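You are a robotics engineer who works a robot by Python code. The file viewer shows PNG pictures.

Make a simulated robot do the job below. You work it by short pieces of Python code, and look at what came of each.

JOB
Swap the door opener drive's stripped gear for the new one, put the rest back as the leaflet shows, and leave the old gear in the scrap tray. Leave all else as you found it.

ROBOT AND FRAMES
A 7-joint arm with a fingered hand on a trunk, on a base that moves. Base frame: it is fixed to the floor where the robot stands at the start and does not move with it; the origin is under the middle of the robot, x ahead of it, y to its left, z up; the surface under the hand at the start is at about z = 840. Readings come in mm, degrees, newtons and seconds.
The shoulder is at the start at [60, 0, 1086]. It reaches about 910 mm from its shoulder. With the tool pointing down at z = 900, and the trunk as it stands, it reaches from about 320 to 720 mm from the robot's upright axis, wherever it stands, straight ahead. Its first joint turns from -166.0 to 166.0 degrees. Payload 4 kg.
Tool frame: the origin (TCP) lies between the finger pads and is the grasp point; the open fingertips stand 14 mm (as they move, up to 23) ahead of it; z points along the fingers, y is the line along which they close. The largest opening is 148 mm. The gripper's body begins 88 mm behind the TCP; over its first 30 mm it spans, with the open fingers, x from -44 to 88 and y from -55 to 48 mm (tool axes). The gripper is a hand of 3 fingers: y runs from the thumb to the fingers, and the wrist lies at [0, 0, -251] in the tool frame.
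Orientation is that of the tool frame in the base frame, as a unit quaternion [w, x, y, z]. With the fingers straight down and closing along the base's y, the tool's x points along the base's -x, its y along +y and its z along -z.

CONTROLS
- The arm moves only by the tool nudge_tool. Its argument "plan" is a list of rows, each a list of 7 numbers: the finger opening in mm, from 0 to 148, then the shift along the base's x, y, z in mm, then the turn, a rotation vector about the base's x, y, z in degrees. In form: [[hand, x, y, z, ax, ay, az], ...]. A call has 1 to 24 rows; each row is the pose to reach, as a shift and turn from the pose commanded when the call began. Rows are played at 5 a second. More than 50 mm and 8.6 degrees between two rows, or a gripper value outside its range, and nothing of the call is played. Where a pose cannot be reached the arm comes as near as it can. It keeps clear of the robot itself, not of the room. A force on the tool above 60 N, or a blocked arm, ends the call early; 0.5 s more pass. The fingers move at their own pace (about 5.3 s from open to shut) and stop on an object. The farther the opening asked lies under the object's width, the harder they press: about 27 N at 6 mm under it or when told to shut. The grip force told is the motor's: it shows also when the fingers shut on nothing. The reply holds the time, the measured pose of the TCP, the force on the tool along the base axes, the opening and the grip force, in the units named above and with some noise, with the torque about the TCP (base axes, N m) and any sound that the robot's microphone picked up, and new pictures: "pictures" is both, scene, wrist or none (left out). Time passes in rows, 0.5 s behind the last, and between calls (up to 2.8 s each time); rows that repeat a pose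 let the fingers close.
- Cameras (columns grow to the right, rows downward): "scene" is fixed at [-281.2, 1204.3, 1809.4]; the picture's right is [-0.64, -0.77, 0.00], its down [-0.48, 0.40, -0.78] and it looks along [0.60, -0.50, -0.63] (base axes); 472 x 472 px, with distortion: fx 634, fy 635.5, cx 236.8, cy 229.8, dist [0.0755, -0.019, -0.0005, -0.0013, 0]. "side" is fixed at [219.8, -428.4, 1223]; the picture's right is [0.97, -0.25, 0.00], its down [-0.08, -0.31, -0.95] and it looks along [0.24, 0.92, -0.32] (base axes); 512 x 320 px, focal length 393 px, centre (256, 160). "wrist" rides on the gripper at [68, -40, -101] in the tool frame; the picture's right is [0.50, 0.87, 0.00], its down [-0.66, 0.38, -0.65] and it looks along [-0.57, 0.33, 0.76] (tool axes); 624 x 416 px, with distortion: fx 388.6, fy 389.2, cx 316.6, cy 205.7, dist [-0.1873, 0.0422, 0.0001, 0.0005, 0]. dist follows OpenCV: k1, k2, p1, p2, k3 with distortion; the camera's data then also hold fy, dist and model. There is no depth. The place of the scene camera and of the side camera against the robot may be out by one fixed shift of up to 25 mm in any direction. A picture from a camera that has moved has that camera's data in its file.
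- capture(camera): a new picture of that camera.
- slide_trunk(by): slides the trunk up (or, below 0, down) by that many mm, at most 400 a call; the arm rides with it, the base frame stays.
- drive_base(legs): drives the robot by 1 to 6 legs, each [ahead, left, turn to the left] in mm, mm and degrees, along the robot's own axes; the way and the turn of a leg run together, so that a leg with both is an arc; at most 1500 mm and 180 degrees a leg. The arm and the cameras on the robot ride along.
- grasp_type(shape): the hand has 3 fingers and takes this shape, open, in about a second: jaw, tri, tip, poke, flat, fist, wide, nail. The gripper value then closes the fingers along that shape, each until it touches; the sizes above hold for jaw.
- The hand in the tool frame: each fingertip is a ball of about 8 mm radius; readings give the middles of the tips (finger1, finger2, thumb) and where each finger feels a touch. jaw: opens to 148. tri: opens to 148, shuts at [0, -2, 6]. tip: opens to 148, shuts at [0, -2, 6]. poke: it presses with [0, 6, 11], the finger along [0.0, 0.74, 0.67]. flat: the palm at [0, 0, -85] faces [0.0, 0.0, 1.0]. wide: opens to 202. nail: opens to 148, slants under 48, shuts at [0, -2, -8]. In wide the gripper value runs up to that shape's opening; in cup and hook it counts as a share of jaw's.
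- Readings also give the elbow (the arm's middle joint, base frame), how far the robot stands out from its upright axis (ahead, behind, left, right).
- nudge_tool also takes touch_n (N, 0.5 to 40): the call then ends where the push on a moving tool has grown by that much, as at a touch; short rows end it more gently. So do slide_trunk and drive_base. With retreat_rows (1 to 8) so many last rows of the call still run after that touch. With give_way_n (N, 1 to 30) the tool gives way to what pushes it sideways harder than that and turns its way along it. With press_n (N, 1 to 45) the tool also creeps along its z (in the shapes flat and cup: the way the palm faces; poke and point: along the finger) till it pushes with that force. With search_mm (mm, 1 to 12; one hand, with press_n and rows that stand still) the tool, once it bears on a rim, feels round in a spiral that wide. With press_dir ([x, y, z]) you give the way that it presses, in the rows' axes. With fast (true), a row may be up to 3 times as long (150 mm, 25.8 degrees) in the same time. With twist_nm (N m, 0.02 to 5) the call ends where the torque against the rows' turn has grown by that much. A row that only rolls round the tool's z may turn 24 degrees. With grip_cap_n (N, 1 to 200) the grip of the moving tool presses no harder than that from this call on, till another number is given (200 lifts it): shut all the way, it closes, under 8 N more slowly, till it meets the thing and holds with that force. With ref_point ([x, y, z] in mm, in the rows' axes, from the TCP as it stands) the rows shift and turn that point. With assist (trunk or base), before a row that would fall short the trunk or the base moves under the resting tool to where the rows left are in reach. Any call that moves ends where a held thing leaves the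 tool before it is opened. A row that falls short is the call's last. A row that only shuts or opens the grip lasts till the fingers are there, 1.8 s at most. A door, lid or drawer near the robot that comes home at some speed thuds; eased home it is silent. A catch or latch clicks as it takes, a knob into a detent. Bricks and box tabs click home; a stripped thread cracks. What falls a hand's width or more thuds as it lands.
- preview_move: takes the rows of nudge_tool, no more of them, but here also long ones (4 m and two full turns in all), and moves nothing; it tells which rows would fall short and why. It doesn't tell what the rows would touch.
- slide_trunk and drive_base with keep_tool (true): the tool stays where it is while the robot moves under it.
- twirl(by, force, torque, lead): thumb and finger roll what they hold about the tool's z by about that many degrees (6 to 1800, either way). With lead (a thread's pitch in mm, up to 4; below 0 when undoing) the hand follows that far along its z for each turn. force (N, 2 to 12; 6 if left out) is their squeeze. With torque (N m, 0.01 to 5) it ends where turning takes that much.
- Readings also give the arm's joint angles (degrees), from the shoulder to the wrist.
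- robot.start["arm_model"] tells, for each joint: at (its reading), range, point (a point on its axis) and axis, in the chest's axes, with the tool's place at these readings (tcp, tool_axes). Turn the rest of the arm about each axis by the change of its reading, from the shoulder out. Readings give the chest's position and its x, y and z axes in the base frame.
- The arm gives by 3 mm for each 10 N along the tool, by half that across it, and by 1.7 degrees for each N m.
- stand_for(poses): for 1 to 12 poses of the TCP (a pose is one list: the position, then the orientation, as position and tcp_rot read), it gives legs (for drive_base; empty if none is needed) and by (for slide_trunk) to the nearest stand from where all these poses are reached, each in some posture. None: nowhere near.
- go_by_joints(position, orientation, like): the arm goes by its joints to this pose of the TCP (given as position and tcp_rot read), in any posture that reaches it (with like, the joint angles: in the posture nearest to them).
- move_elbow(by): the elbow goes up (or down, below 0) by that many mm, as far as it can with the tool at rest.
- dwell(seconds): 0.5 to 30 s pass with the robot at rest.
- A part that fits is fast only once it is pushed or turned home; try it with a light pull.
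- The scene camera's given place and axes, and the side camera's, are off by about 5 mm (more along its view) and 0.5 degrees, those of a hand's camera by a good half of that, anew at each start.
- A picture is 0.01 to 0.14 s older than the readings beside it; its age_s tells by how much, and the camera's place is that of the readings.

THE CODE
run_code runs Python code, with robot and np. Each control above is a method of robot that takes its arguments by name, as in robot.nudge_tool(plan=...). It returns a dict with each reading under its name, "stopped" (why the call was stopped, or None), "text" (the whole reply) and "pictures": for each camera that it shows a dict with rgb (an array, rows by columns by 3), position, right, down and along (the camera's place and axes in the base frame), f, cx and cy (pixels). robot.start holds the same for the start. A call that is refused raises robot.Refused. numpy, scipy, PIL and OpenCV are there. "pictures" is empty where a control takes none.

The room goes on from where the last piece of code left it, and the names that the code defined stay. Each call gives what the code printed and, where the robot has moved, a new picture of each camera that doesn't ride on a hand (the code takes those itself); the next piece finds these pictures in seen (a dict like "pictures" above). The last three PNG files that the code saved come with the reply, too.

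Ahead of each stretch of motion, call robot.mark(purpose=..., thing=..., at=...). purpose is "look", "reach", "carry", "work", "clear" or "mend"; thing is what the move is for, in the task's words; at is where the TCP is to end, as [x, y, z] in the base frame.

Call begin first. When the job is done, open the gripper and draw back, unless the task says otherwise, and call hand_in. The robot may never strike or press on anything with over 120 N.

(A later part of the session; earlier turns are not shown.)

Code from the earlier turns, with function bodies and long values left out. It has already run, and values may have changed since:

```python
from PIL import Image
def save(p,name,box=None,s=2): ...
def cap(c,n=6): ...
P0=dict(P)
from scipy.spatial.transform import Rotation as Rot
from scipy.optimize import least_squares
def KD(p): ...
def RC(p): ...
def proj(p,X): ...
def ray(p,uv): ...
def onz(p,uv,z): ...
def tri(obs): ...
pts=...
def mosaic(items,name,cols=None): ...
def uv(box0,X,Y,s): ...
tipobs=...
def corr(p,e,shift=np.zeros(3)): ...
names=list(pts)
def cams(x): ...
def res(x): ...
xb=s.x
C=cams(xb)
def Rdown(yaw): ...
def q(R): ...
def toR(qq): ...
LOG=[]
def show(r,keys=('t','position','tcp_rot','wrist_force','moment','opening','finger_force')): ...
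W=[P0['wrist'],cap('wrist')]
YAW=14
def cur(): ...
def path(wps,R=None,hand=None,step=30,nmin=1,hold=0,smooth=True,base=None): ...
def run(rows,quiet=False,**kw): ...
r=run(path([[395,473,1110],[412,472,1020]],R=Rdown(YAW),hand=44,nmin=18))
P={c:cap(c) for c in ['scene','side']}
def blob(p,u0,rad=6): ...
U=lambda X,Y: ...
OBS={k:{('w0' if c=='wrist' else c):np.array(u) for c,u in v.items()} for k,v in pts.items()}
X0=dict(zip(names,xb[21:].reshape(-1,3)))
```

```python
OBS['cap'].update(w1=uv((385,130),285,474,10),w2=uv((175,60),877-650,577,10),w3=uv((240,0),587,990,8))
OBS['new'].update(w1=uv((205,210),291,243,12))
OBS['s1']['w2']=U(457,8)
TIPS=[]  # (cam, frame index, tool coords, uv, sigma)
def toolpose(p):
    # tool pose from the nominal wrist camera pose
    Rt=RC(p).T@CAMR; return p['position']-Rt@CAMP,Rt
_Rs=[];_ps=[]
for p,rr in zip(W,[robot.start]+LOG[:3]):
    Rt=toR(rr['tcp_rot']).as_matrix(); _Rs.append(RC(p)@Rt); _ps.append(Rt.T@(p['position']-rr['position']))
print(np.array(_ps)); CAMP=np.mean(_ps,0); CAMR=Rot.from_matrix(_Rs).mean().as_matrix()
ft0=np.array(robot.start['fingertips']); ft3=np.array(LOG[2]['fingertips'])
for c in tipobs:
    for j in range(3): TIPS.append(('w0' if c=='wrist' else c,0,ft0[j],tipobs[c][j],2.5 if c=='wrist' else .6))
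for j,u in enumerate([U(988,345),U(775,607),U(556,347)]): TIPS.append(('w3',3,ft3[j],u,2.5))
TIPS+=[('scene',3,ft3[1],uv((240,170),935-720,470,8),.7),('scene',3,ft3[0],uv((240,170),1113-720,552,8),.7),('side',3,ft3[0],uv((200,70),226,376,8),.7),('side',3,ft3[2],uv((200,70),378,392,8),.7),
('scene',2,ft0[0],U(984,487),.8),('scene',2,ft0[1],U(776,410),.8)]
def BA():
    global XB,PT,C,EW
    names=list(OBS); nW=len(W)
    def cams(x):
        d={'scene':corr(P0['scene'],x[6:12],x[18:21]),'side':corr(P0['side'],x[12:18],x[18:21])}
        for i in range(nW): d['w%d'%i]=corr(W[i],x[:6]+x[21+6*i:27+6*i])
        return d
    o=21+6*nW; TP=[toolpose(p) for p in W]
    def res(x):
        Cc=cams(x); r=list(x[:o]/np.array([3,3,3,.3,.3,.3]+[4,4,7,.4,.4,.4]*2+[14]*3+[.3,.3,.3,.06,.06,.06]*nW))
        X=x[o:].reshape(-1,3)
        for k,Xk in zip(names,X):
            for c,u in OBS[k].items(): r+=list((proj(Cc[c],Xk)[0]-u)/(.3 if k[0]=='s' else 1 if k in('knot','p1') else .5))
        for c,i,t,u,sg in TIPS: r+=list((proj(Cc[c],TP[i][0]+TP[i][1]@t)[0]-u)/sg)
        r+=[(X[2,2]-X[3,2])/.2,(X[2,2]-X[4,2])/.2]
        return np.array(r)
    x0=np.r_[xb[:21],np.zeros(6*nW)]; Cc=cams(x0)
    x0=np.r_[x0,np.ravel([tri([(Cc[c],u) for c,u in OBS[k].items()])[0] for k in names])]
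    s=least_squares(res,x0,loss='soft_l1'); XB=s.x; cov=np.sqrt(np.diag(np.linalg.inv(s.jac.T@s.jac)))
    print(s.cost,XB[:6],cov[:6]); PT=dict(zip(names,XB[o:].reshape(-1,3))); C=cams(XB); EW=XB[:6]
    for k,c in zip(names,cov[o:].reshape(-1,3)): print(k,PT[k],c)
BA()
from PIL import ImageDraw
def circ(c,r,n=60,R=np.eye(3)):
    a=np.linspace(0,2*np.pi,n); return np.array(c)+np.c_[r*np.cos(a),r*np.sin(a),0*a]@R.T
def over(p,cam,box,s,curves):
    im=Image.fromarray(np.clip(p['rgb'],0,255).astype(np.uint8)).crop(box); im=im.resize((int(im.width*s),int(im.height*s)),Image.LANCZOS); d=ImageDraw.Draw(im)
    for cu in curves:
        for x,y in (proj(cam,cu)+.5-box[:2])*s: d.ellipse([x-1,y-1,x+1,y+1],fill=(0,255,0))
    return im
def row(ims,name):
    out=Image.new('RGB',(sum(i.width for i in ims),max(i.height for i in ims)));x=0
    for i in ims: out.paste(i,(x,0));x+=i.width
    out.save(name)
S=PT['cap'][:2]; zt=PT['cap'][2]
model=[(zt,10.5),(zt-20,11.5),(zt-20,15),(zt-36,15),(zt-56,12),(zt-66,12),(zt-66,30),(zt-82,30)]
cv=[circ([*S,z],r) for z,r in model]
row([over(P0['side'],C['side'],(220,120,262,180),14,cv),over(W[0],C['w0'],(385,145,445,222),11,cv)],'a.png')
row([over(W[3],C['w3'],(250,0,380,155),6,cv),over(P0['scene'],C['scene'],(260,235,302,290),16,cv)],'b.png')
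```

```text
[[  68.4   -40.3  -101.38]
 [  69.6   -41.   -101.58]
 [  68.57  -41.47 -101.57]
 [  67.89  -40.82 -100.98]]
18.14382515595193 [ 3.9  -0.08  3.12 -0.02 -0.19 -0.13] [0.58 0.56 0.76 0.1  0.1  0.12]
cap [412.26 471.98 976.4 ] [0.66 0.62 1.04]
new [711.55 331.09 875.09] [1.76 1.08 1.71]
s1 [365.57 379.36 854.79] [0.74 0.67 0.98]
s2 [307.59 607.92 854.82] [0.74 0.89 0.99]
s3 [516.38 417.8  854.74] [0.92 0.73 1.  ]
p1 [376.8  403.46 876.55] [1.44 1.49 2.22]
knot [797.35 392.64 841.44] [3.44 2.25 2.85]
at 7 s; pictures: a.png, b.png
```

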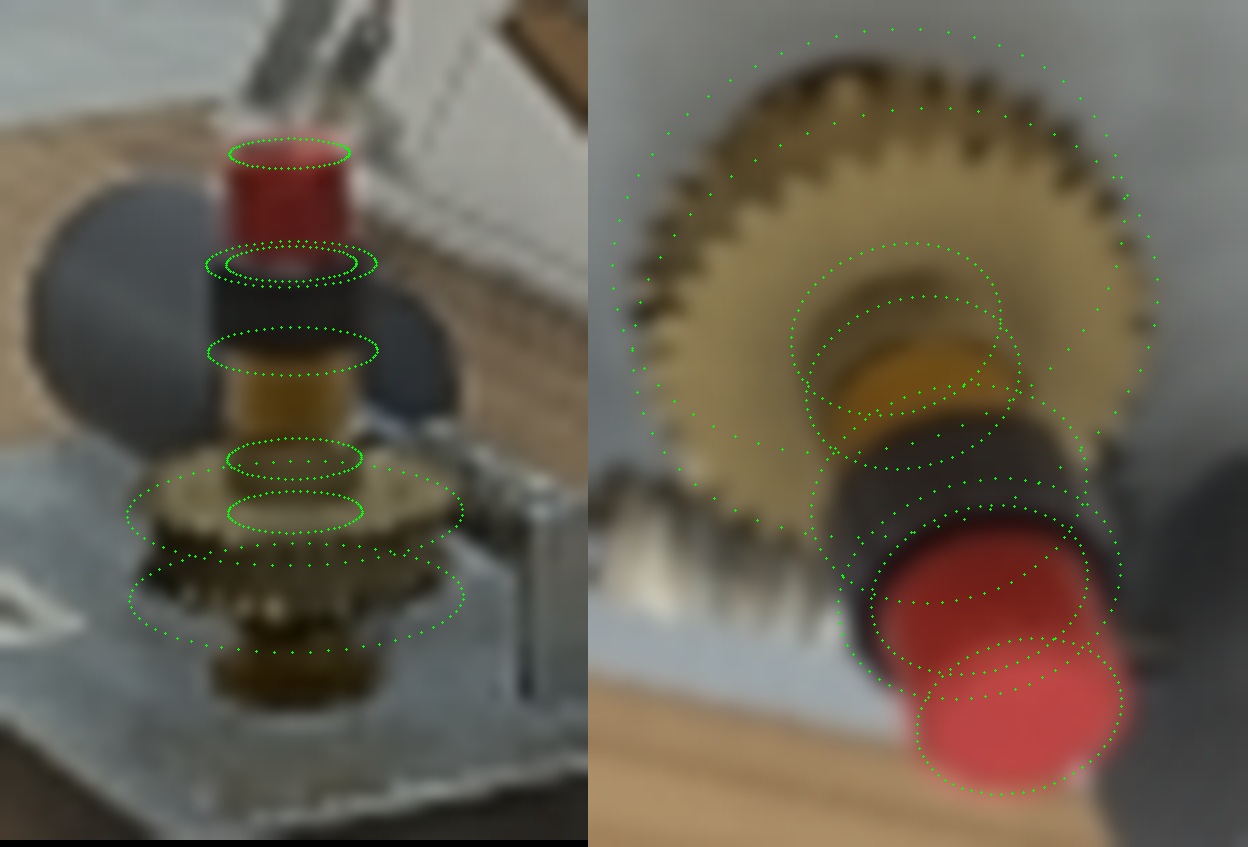

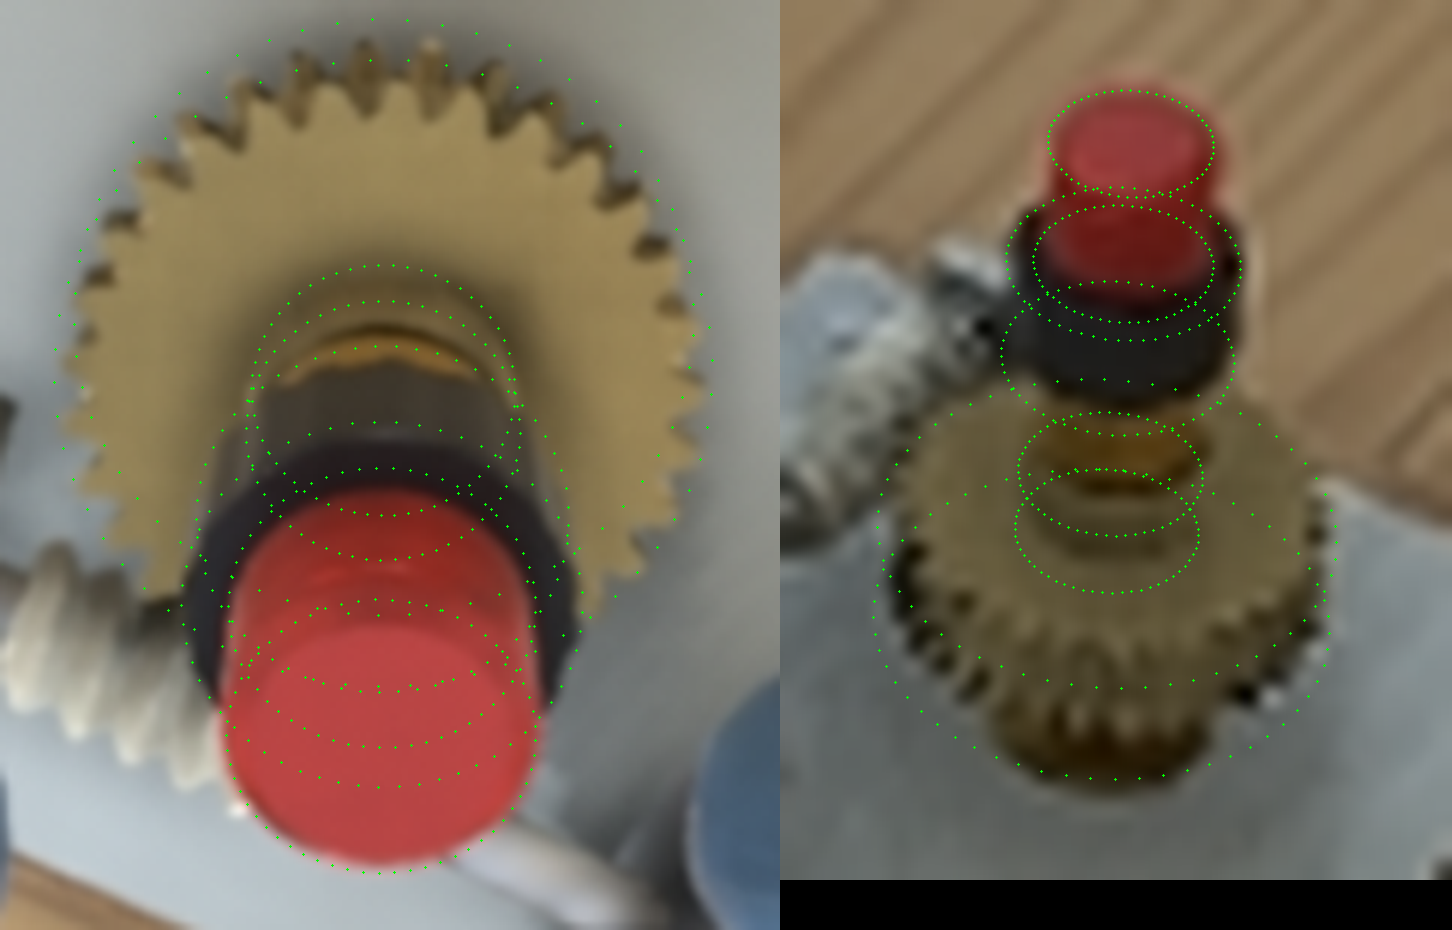

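```python
CAMP=_ps[0]; CAMR=_Rs[0]
def pose():
    p,Rt=toolpose(robot.capture(camera='wrist')['pictures']['wrist']); return p,Rot.from_matrix(Rt)
print(pose()[0],(pose()[1]*Rdown(YAW).inv()).as_rotvec(degrees=True))
CMD=[np.array([412,472,1020.]),Rdown(YAW)]
def go(wps,hand,R=None,quiet=False,step=30,nmin=1,hold=0,**kw):
    wps=np.atleast_2d(np.array(wps,float))
    r=run(path(wps,R=R,hand=hand,step=step,nmin=nmin,hold=hold,base=tuple(CMD)),quiet=quiet,**kw)
    if r['stopped']: CMD[0],CMD[1]=cur(); print('STOPPED',r['stopped'])
    else:
        CMD[0]=wps[-1].copy()
        if R is not None: CMD[1]=R
    return r
def grip(hand,n=2,**kw): return run([[hand,0,0,0,0,0,0]]*n,**kw)
def center(r):
    t=np.array(r['fingertips']); A=np.c_[2*t[:,:2],np.ones(3)]; s=np.linalg.solve(A,(t[:,:2]**2).sum(1)); rad=np.sqrt(s[2]+s[0]**2+s[1]**2)
    c=np.r_[s[:2],t[:,2].mean()]; return c,rad,np.array(r['position'])+toR(r['tcp_rot']).apply(c)
print(center(LOG[-1]))
robot.mark(purpose='reach',thing='red cap',at=[412.2,472,974.5])
r=go([412.2,472,974.5],hand=34,step=12)
W4=cap('wrist'); print(pose()[0])
r=grip(14,3); print(center(r),pose()[0])
Wc=cap('wrist'); save(Wc,'w.png',s=2)
P={c:cap(c) for c in ['scene','side']}
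mosaic([(P['side'],(200,90,290,190),8),(P['scene'],(240,190,330,290),8)],'a.png')
```

```text
[ 413.95  470.67 1018.08] [ 0.09  0.23 -0.13]
(array([ 0.16, -0.01,  5.63]), np.float64(30.29408866600065), array([ 413.34,  470.85, 1012.87]))
t: 8.7
position: [414.1, 472.3, 974.5]
tcp_rot: [-0.001, -0.121, 0.993, 0.0]
wrist_force: [-0.3, 0.7, -0.2]
moment: [-0.01, -0.01, 0.04]
opening: 32.8
finger_force: 0.1
fingertips: [[21.9, 11.5, 5.8], [-22.6, 11.7, 6.2], [-0.5, -24.8, 6.2]]
joint angles: [-34.1, 29.9, -8.3, 103.8, 5.6, 46.7, -67.0]
joints allow a turn about the tool's z of: [280.0, -160.0]
trunk travel left (down, up): [-582.0, 8.0]
[413.21 472.11 973.89]
t: 10.9
position: [413.2, 472.3, 974.5]
tcp_rot: [-0.002, -0.121, 0.993, -0.001]
wrist_force: [0.1, -0.7, -2.7]
mean force: [-0.34, -0.16, 0.04]
moment: [0.08, 0.07, -0.04]
opening: 19.7
finger_force: 17.8
fingertips: [[14.2, 8.8, 6.1], [-11.5, 6.1, 4.4], [0.0, -16.2, 4.8]]
touch: [[11.8, 6.3, 9.0], [-7.4, 5.3, 4.4], [1.1, -11.1, 4.5]]
joint angles: [-34.0, 29.9, -8.2, 103.8, 5.7, 46.8, -67.1]
joints allow a turn about the tool's z of: [280.0, -160.0]
trunk travel left (down, up): [-582.0, 8.0]
(array([ 2.23, -0.93,  5.1 ]), np.float64(15.427821769015603), array([411.24, 470.84, 969.41])) [414.86 471.29 973.54]
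at 11 s; pictures: scene, side, w.png, a.png
```

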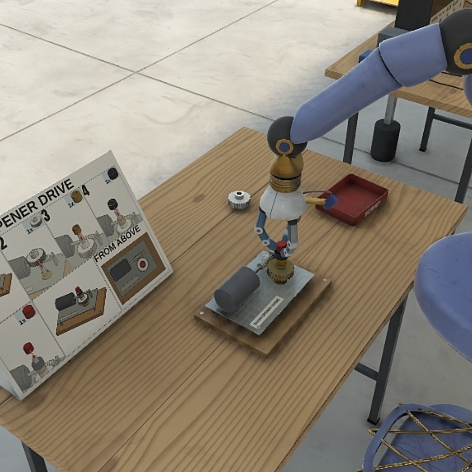

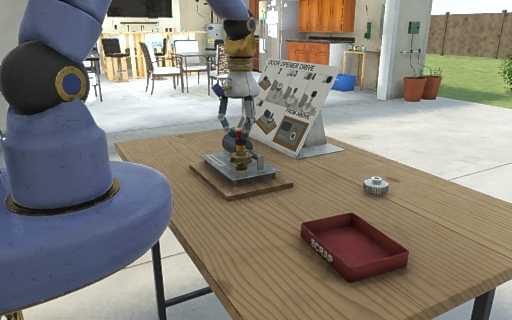

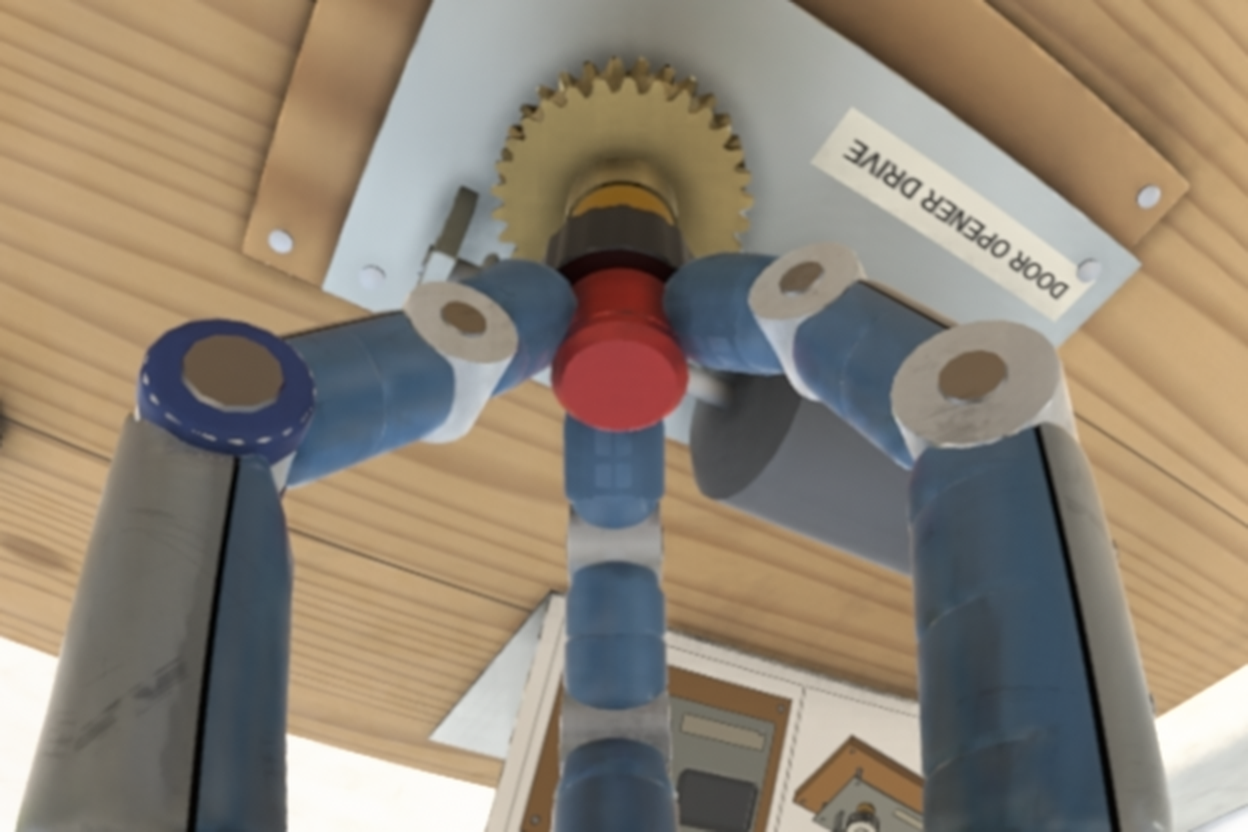

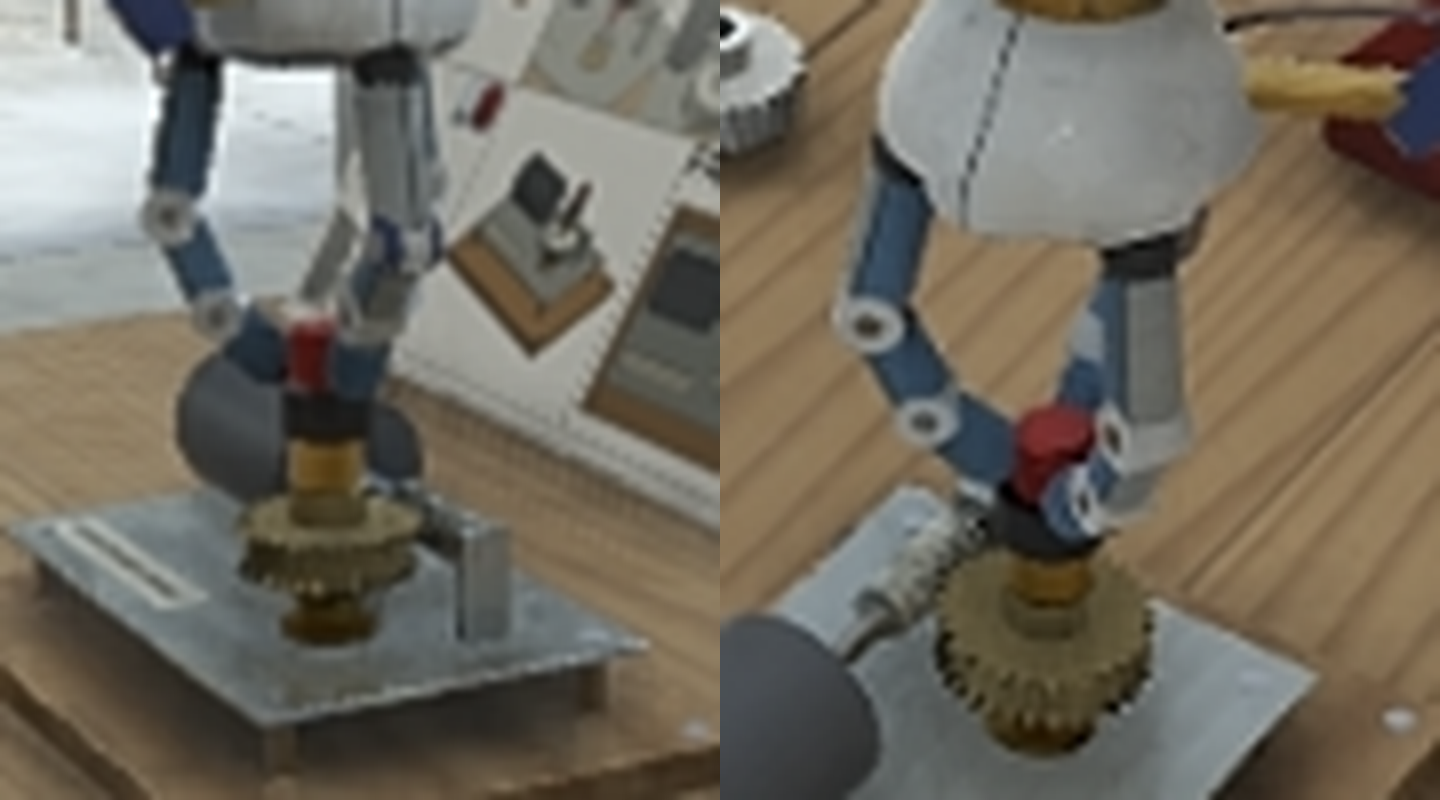

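```python
CMD[0]=np.array([413.7,471.8,974.0])
robot.mark(purpose='work',thing='red cap',at=[413.7,471.8,1004])
r=go([413.7,471.8,1004],hand=12,step=5); print(center(r),pose()[0])
W5=cap('wrist'); save(W5,'w.png',s=2)
def views(bs=(200,80,290,190),bc=(240,180,330,290),s=8):
    global P
    P={c:cap(c) for c in ['scene','side']}
    mosaic([(P['side'],bs,s),(P['scene'],bc,s)],'a.png')
views()
```

```text
t: 13.4
position: [413.2, 473.3, 1004.4]
tcp_rot: [0.0, -0.121, 0.993, 0.0]
wrist_force: [-1.0, -1.1, -0.2]
moment: [0.0, 0.0, 0.0]
opening: 21.6
finger_force: 19.4
fingertips: [[16.5, 7.1, 5.4], [-11.1, 6.2, 3.8], [0.0, -16.2, 4.8]]
touch: [[12.2, 5.3, 4.6], [-5.6, 4.7, 4.1], [3.0, -11.6, 5.1]]
joint angles: [-34.2, 26.9, -8.4, 102.4, 4.8, 51.1, -66.4]
joints allow a turn about the tool's z of: [280.0, -160.0]
trunk travel left (down, up): [-582.0, 8.0]
heard: pop
(array([ 2.94, -0.79,  4.67]), np.float64(15.686890991259967), array([410.53, 471.82, 999.73])) [ 414.43  473.03 1004.92]
at 13 s; pictures: scene, side, w.png, a.png
```

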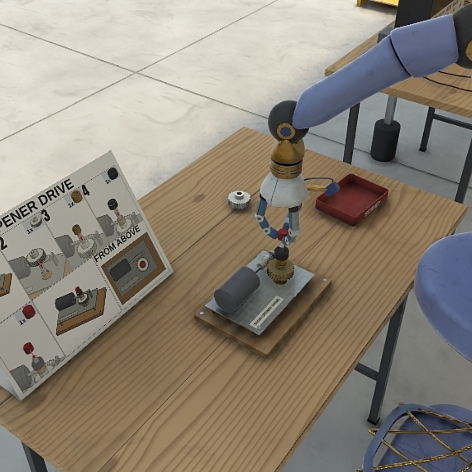

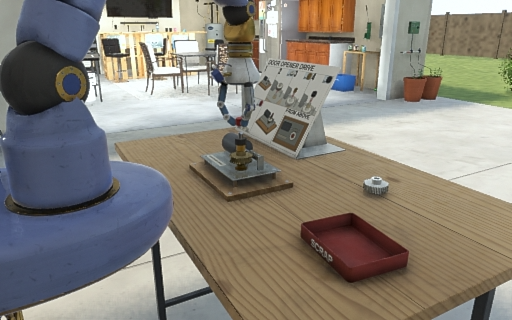

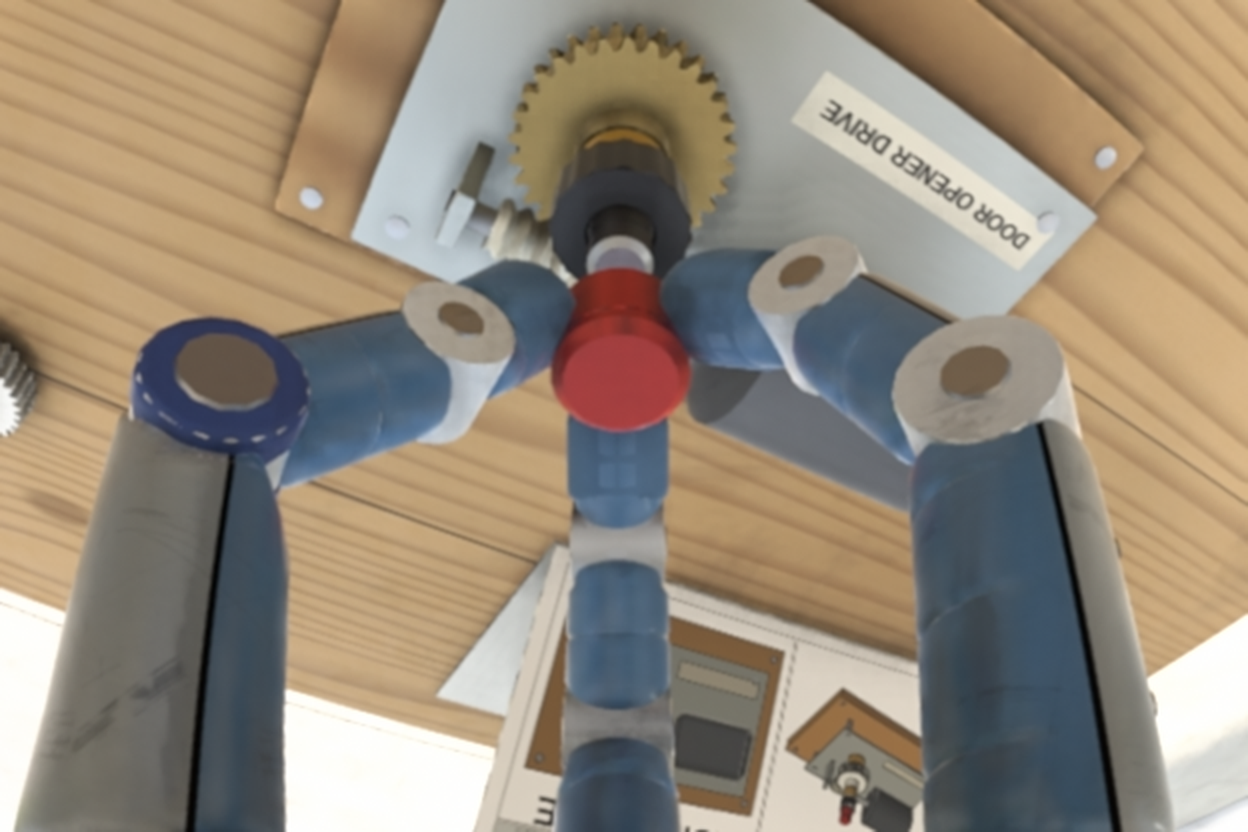

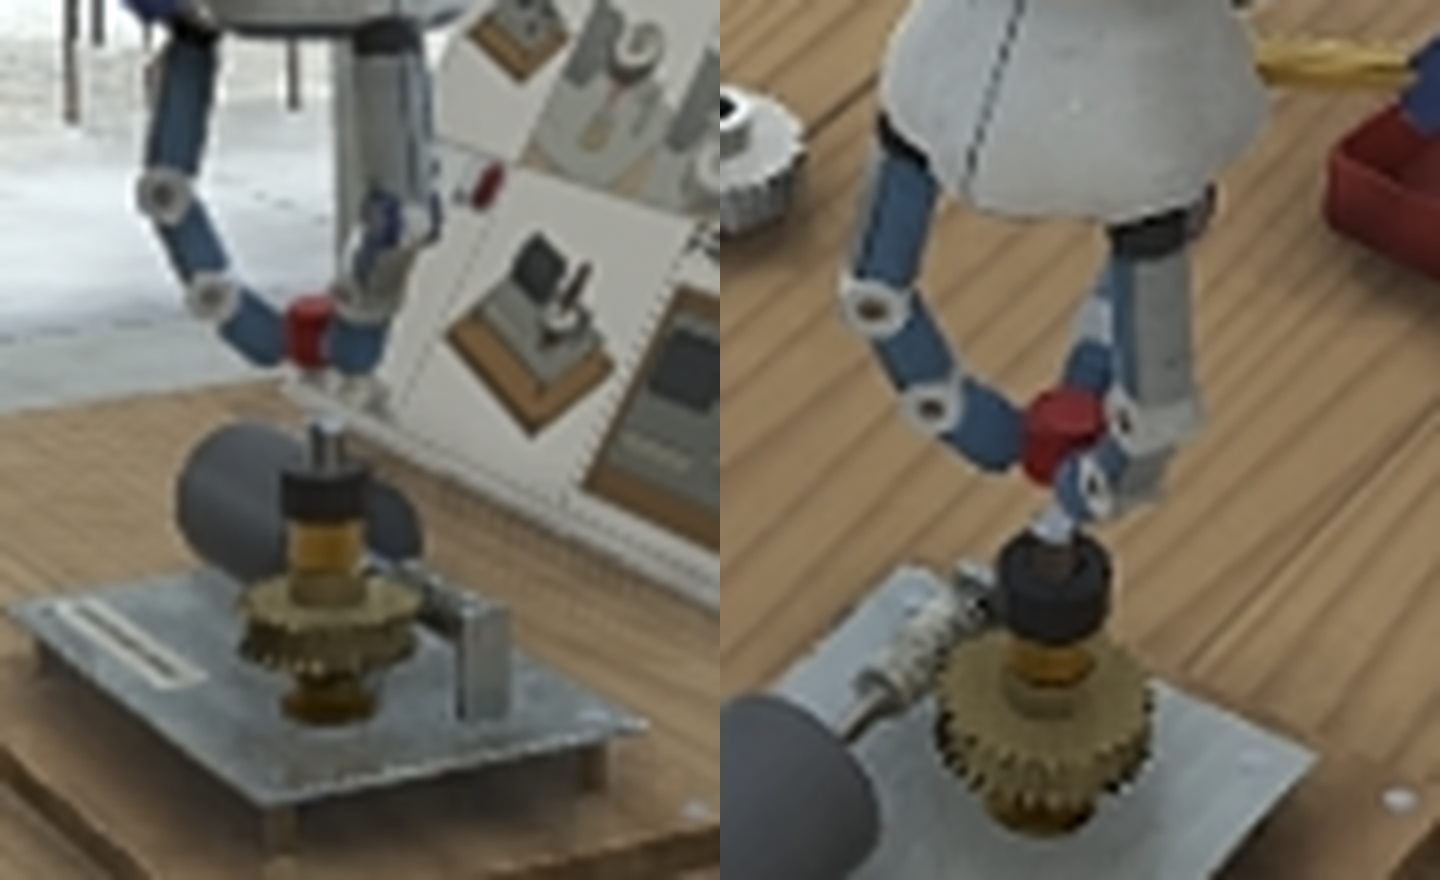

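```python
robot.mark(purpose='carry',thing='red cap',at=[385,290,857])
r=go([[392,330,975],[385,290,905],[385,290,868]],hand=12,step=35)
r=go([385,290,850],hand=12,step=3,touch_n=2.5); print(center(r),pose()[0])
W6=cap('wrist'); save(W6,'w.png',s=2)
views((200,140,290,240),(300,200,390,300))
```

```text
t: 16.1
position: [384.0, 290.9, 867.8]
tcp_rot: [0.0, -0.121, 0.993, 0.0]
wrist_force: [-0.7, -0.2, -1.0]
moment: [0.03, 0.01, 0.04]
opening: 21.0
finger_force: 19.1
fingertips: [[15.6, 9.1, 5.4], [-12.2, 6.0, 5.0], [0.3, -15.6, 3.8]]
touch: [[11.1, 4.8, 4.9], [-7.0, 5.2, 5.2], [0.3, -11.0, 4.2]]
joint angles: [-12.1, 31.1, -5.4, 131.5, 9.1, 17.7, -91.2]
joints allow a turn about the tool's z of: [320.0, -150.0]
trunk travel left (down, up): [-582.0, 8.0]
t: 18.3
position: [384.0, 290.7, 853.9]
tcp_rot: [0.0, -0.121, 0.993, 0.0]
wrist_force: [-0.5, 1.2, 1.2]
moment: [0.04, 0.0, 0.0]
opening: 21.0
finger_force: 19.3
fingertips: [[14.3, 8.0, 5.0], [-12.0, 7.1, 4.8], [0.3, -15.6, 3.8]]
touch: [[10.5, 5.3, 4.9], [-7.0, 4.7, 5.9], [1.4, -12.1, 5.5]]
joint angles: [-11.3, 33.6, -4.4, 131.4, 9.3, 15.3, -91.4]
joints allow a turn about the tool's z of: [320.0, -150.0]
trunk travel left (down, up): [-582.0, 8.0]
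stopped in row 9: the force on the tool changed by as much as was asked; the commanded pose now lies on the row's line, as far along as the tool got
STOPPED stopped in row 9: the force on the tool changed by as much as was asked; the commanded pose now lies on the row's line, as far along as the tool got
(array([ 1.42, -0.31,  4.53]), np.float64(15.32961564048711), array([382.7 , 290.06, 849.37])) [383.31 291.65 852.8 ]
at 18 s; pictures: scene, side, w.png, a.png
```

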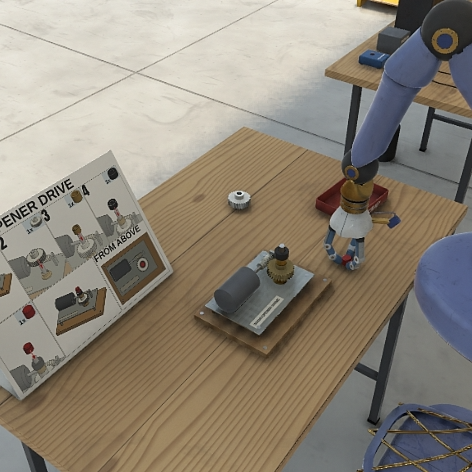

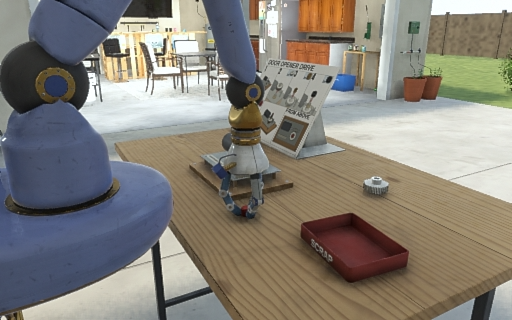

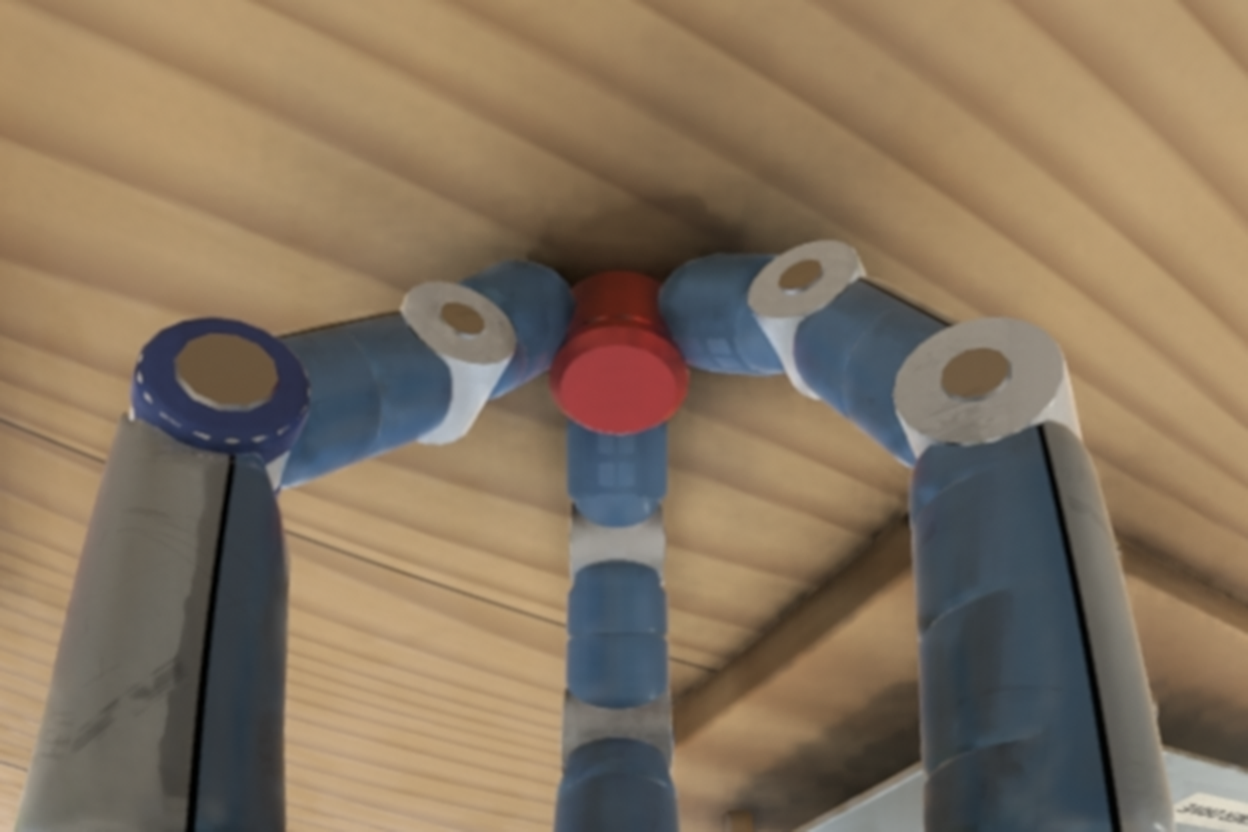

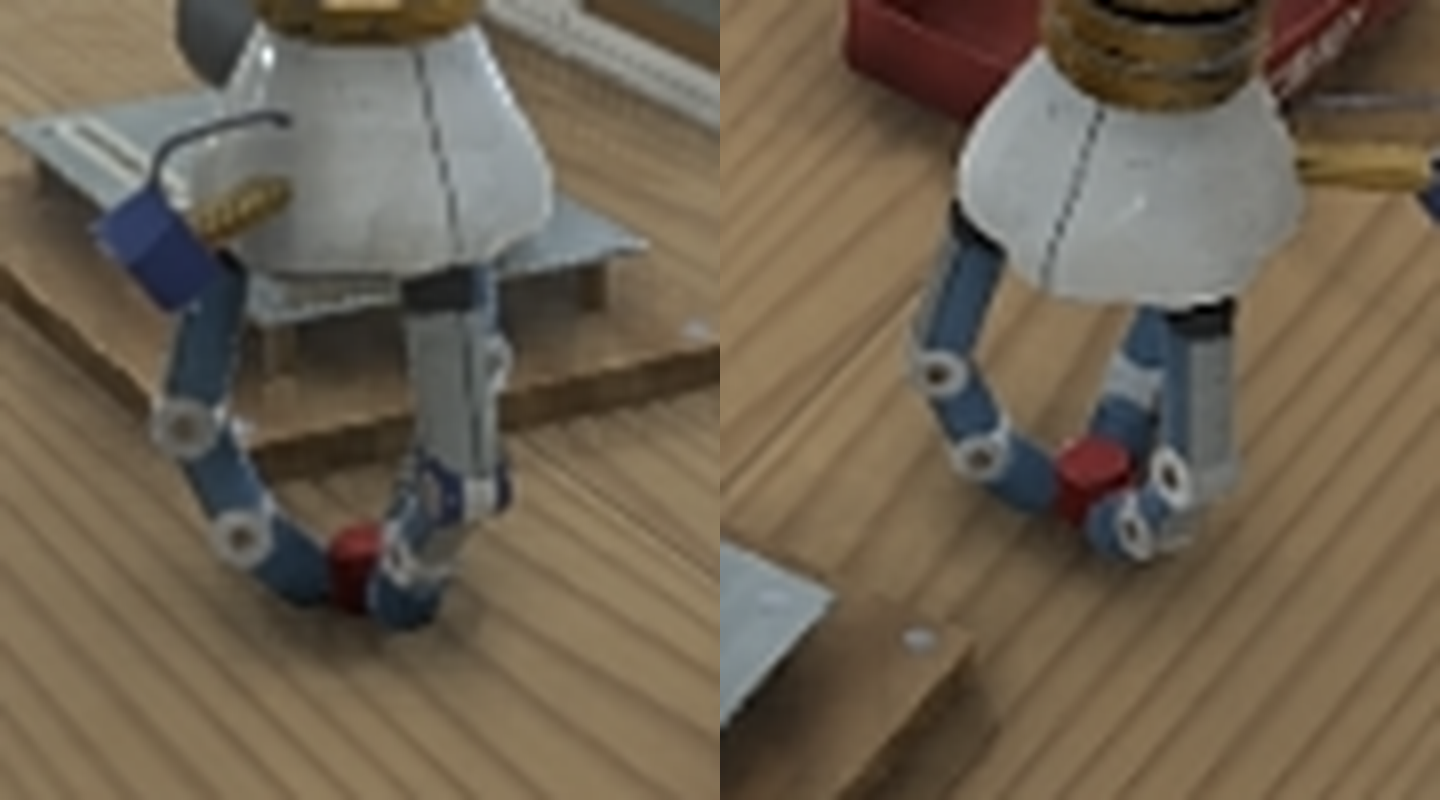

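```python
CMD[0]=np.array([385,290,853.2]); CMD[1]=Rdown(YAW)
def go(wps,hand,R=None,quiet=False,step=30,nmin=1,hold=0,pre=0,**kw):
    wps=np.atleast_2d(np.array(wps,float))
    r=run([[hand,0,0,0,0,0,0]]*pre+path(wps,R=R,hand=hand,step=step,nmin=nmin,hold=hold,base=tuple(CMD)),quiet=quiet,**kw)
    if r['stopped']:
        print('STOPPED',r['stopped'])
        if np.linalg.norm((wps[-1]-CMD[0])[:2])<.01: CMD[0][2]=r['position'][2]-.3*r['wrist_force'][2]
        else: CMD[0],CMD[1]=cur(); raise RuntimeError('stopped on a side move')
    else:
        CMD[0]=wps[-1].copy()
        if R is not None: CMD[1]=R
    return r
robot.mark(purpose='clear',thing='red cap',at=[385,290,853])
r=grip(40,1,quiet=True); print(r['opening'])
Wcap=cap('wrist'); save(Wcap,'b.png',s=1.5)
robot.mark(purpose='reach',thing='black collar',at=[411.8,471,957])
r=go([[385,290,920],[405,430,1015],[411.8,471,1010],[411.8,471,957]],hand=40,step=30)
W7=cap('wrist'); save(W7,'w.png',s=2); print(pose()[0])
views((200,90,290,230),(260,180,380,320),6)
```

```text
44.1
t: 23.3
position: [411.3, 473.7, 955.1]
tcp_rot: [0.0, -0.121, 0.993, 0.0]
wrist_force: [0.2, -0.5, -0.4]
moment: [0.02, 0.01, -0.01]
opening: 39.6
finger_force: 0.0
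fingertips: [[24.8, 13.8, 5.8], [-25.2, 14.9, 6.7], [-0.4, -27.4, 6.0]]
joint angles: [-32.1, 31.5, -5.5, 104.9, 4.2, 43.9, -65.6]
joints allow a turn about the tool's z of: [280.0, -160.0]
trunk travel left (down, up): [-582.0, 8.0]
[412.12 472.27 956.21]
at 23 s; pictures: scene, side, b.png, w.png, a.png
```

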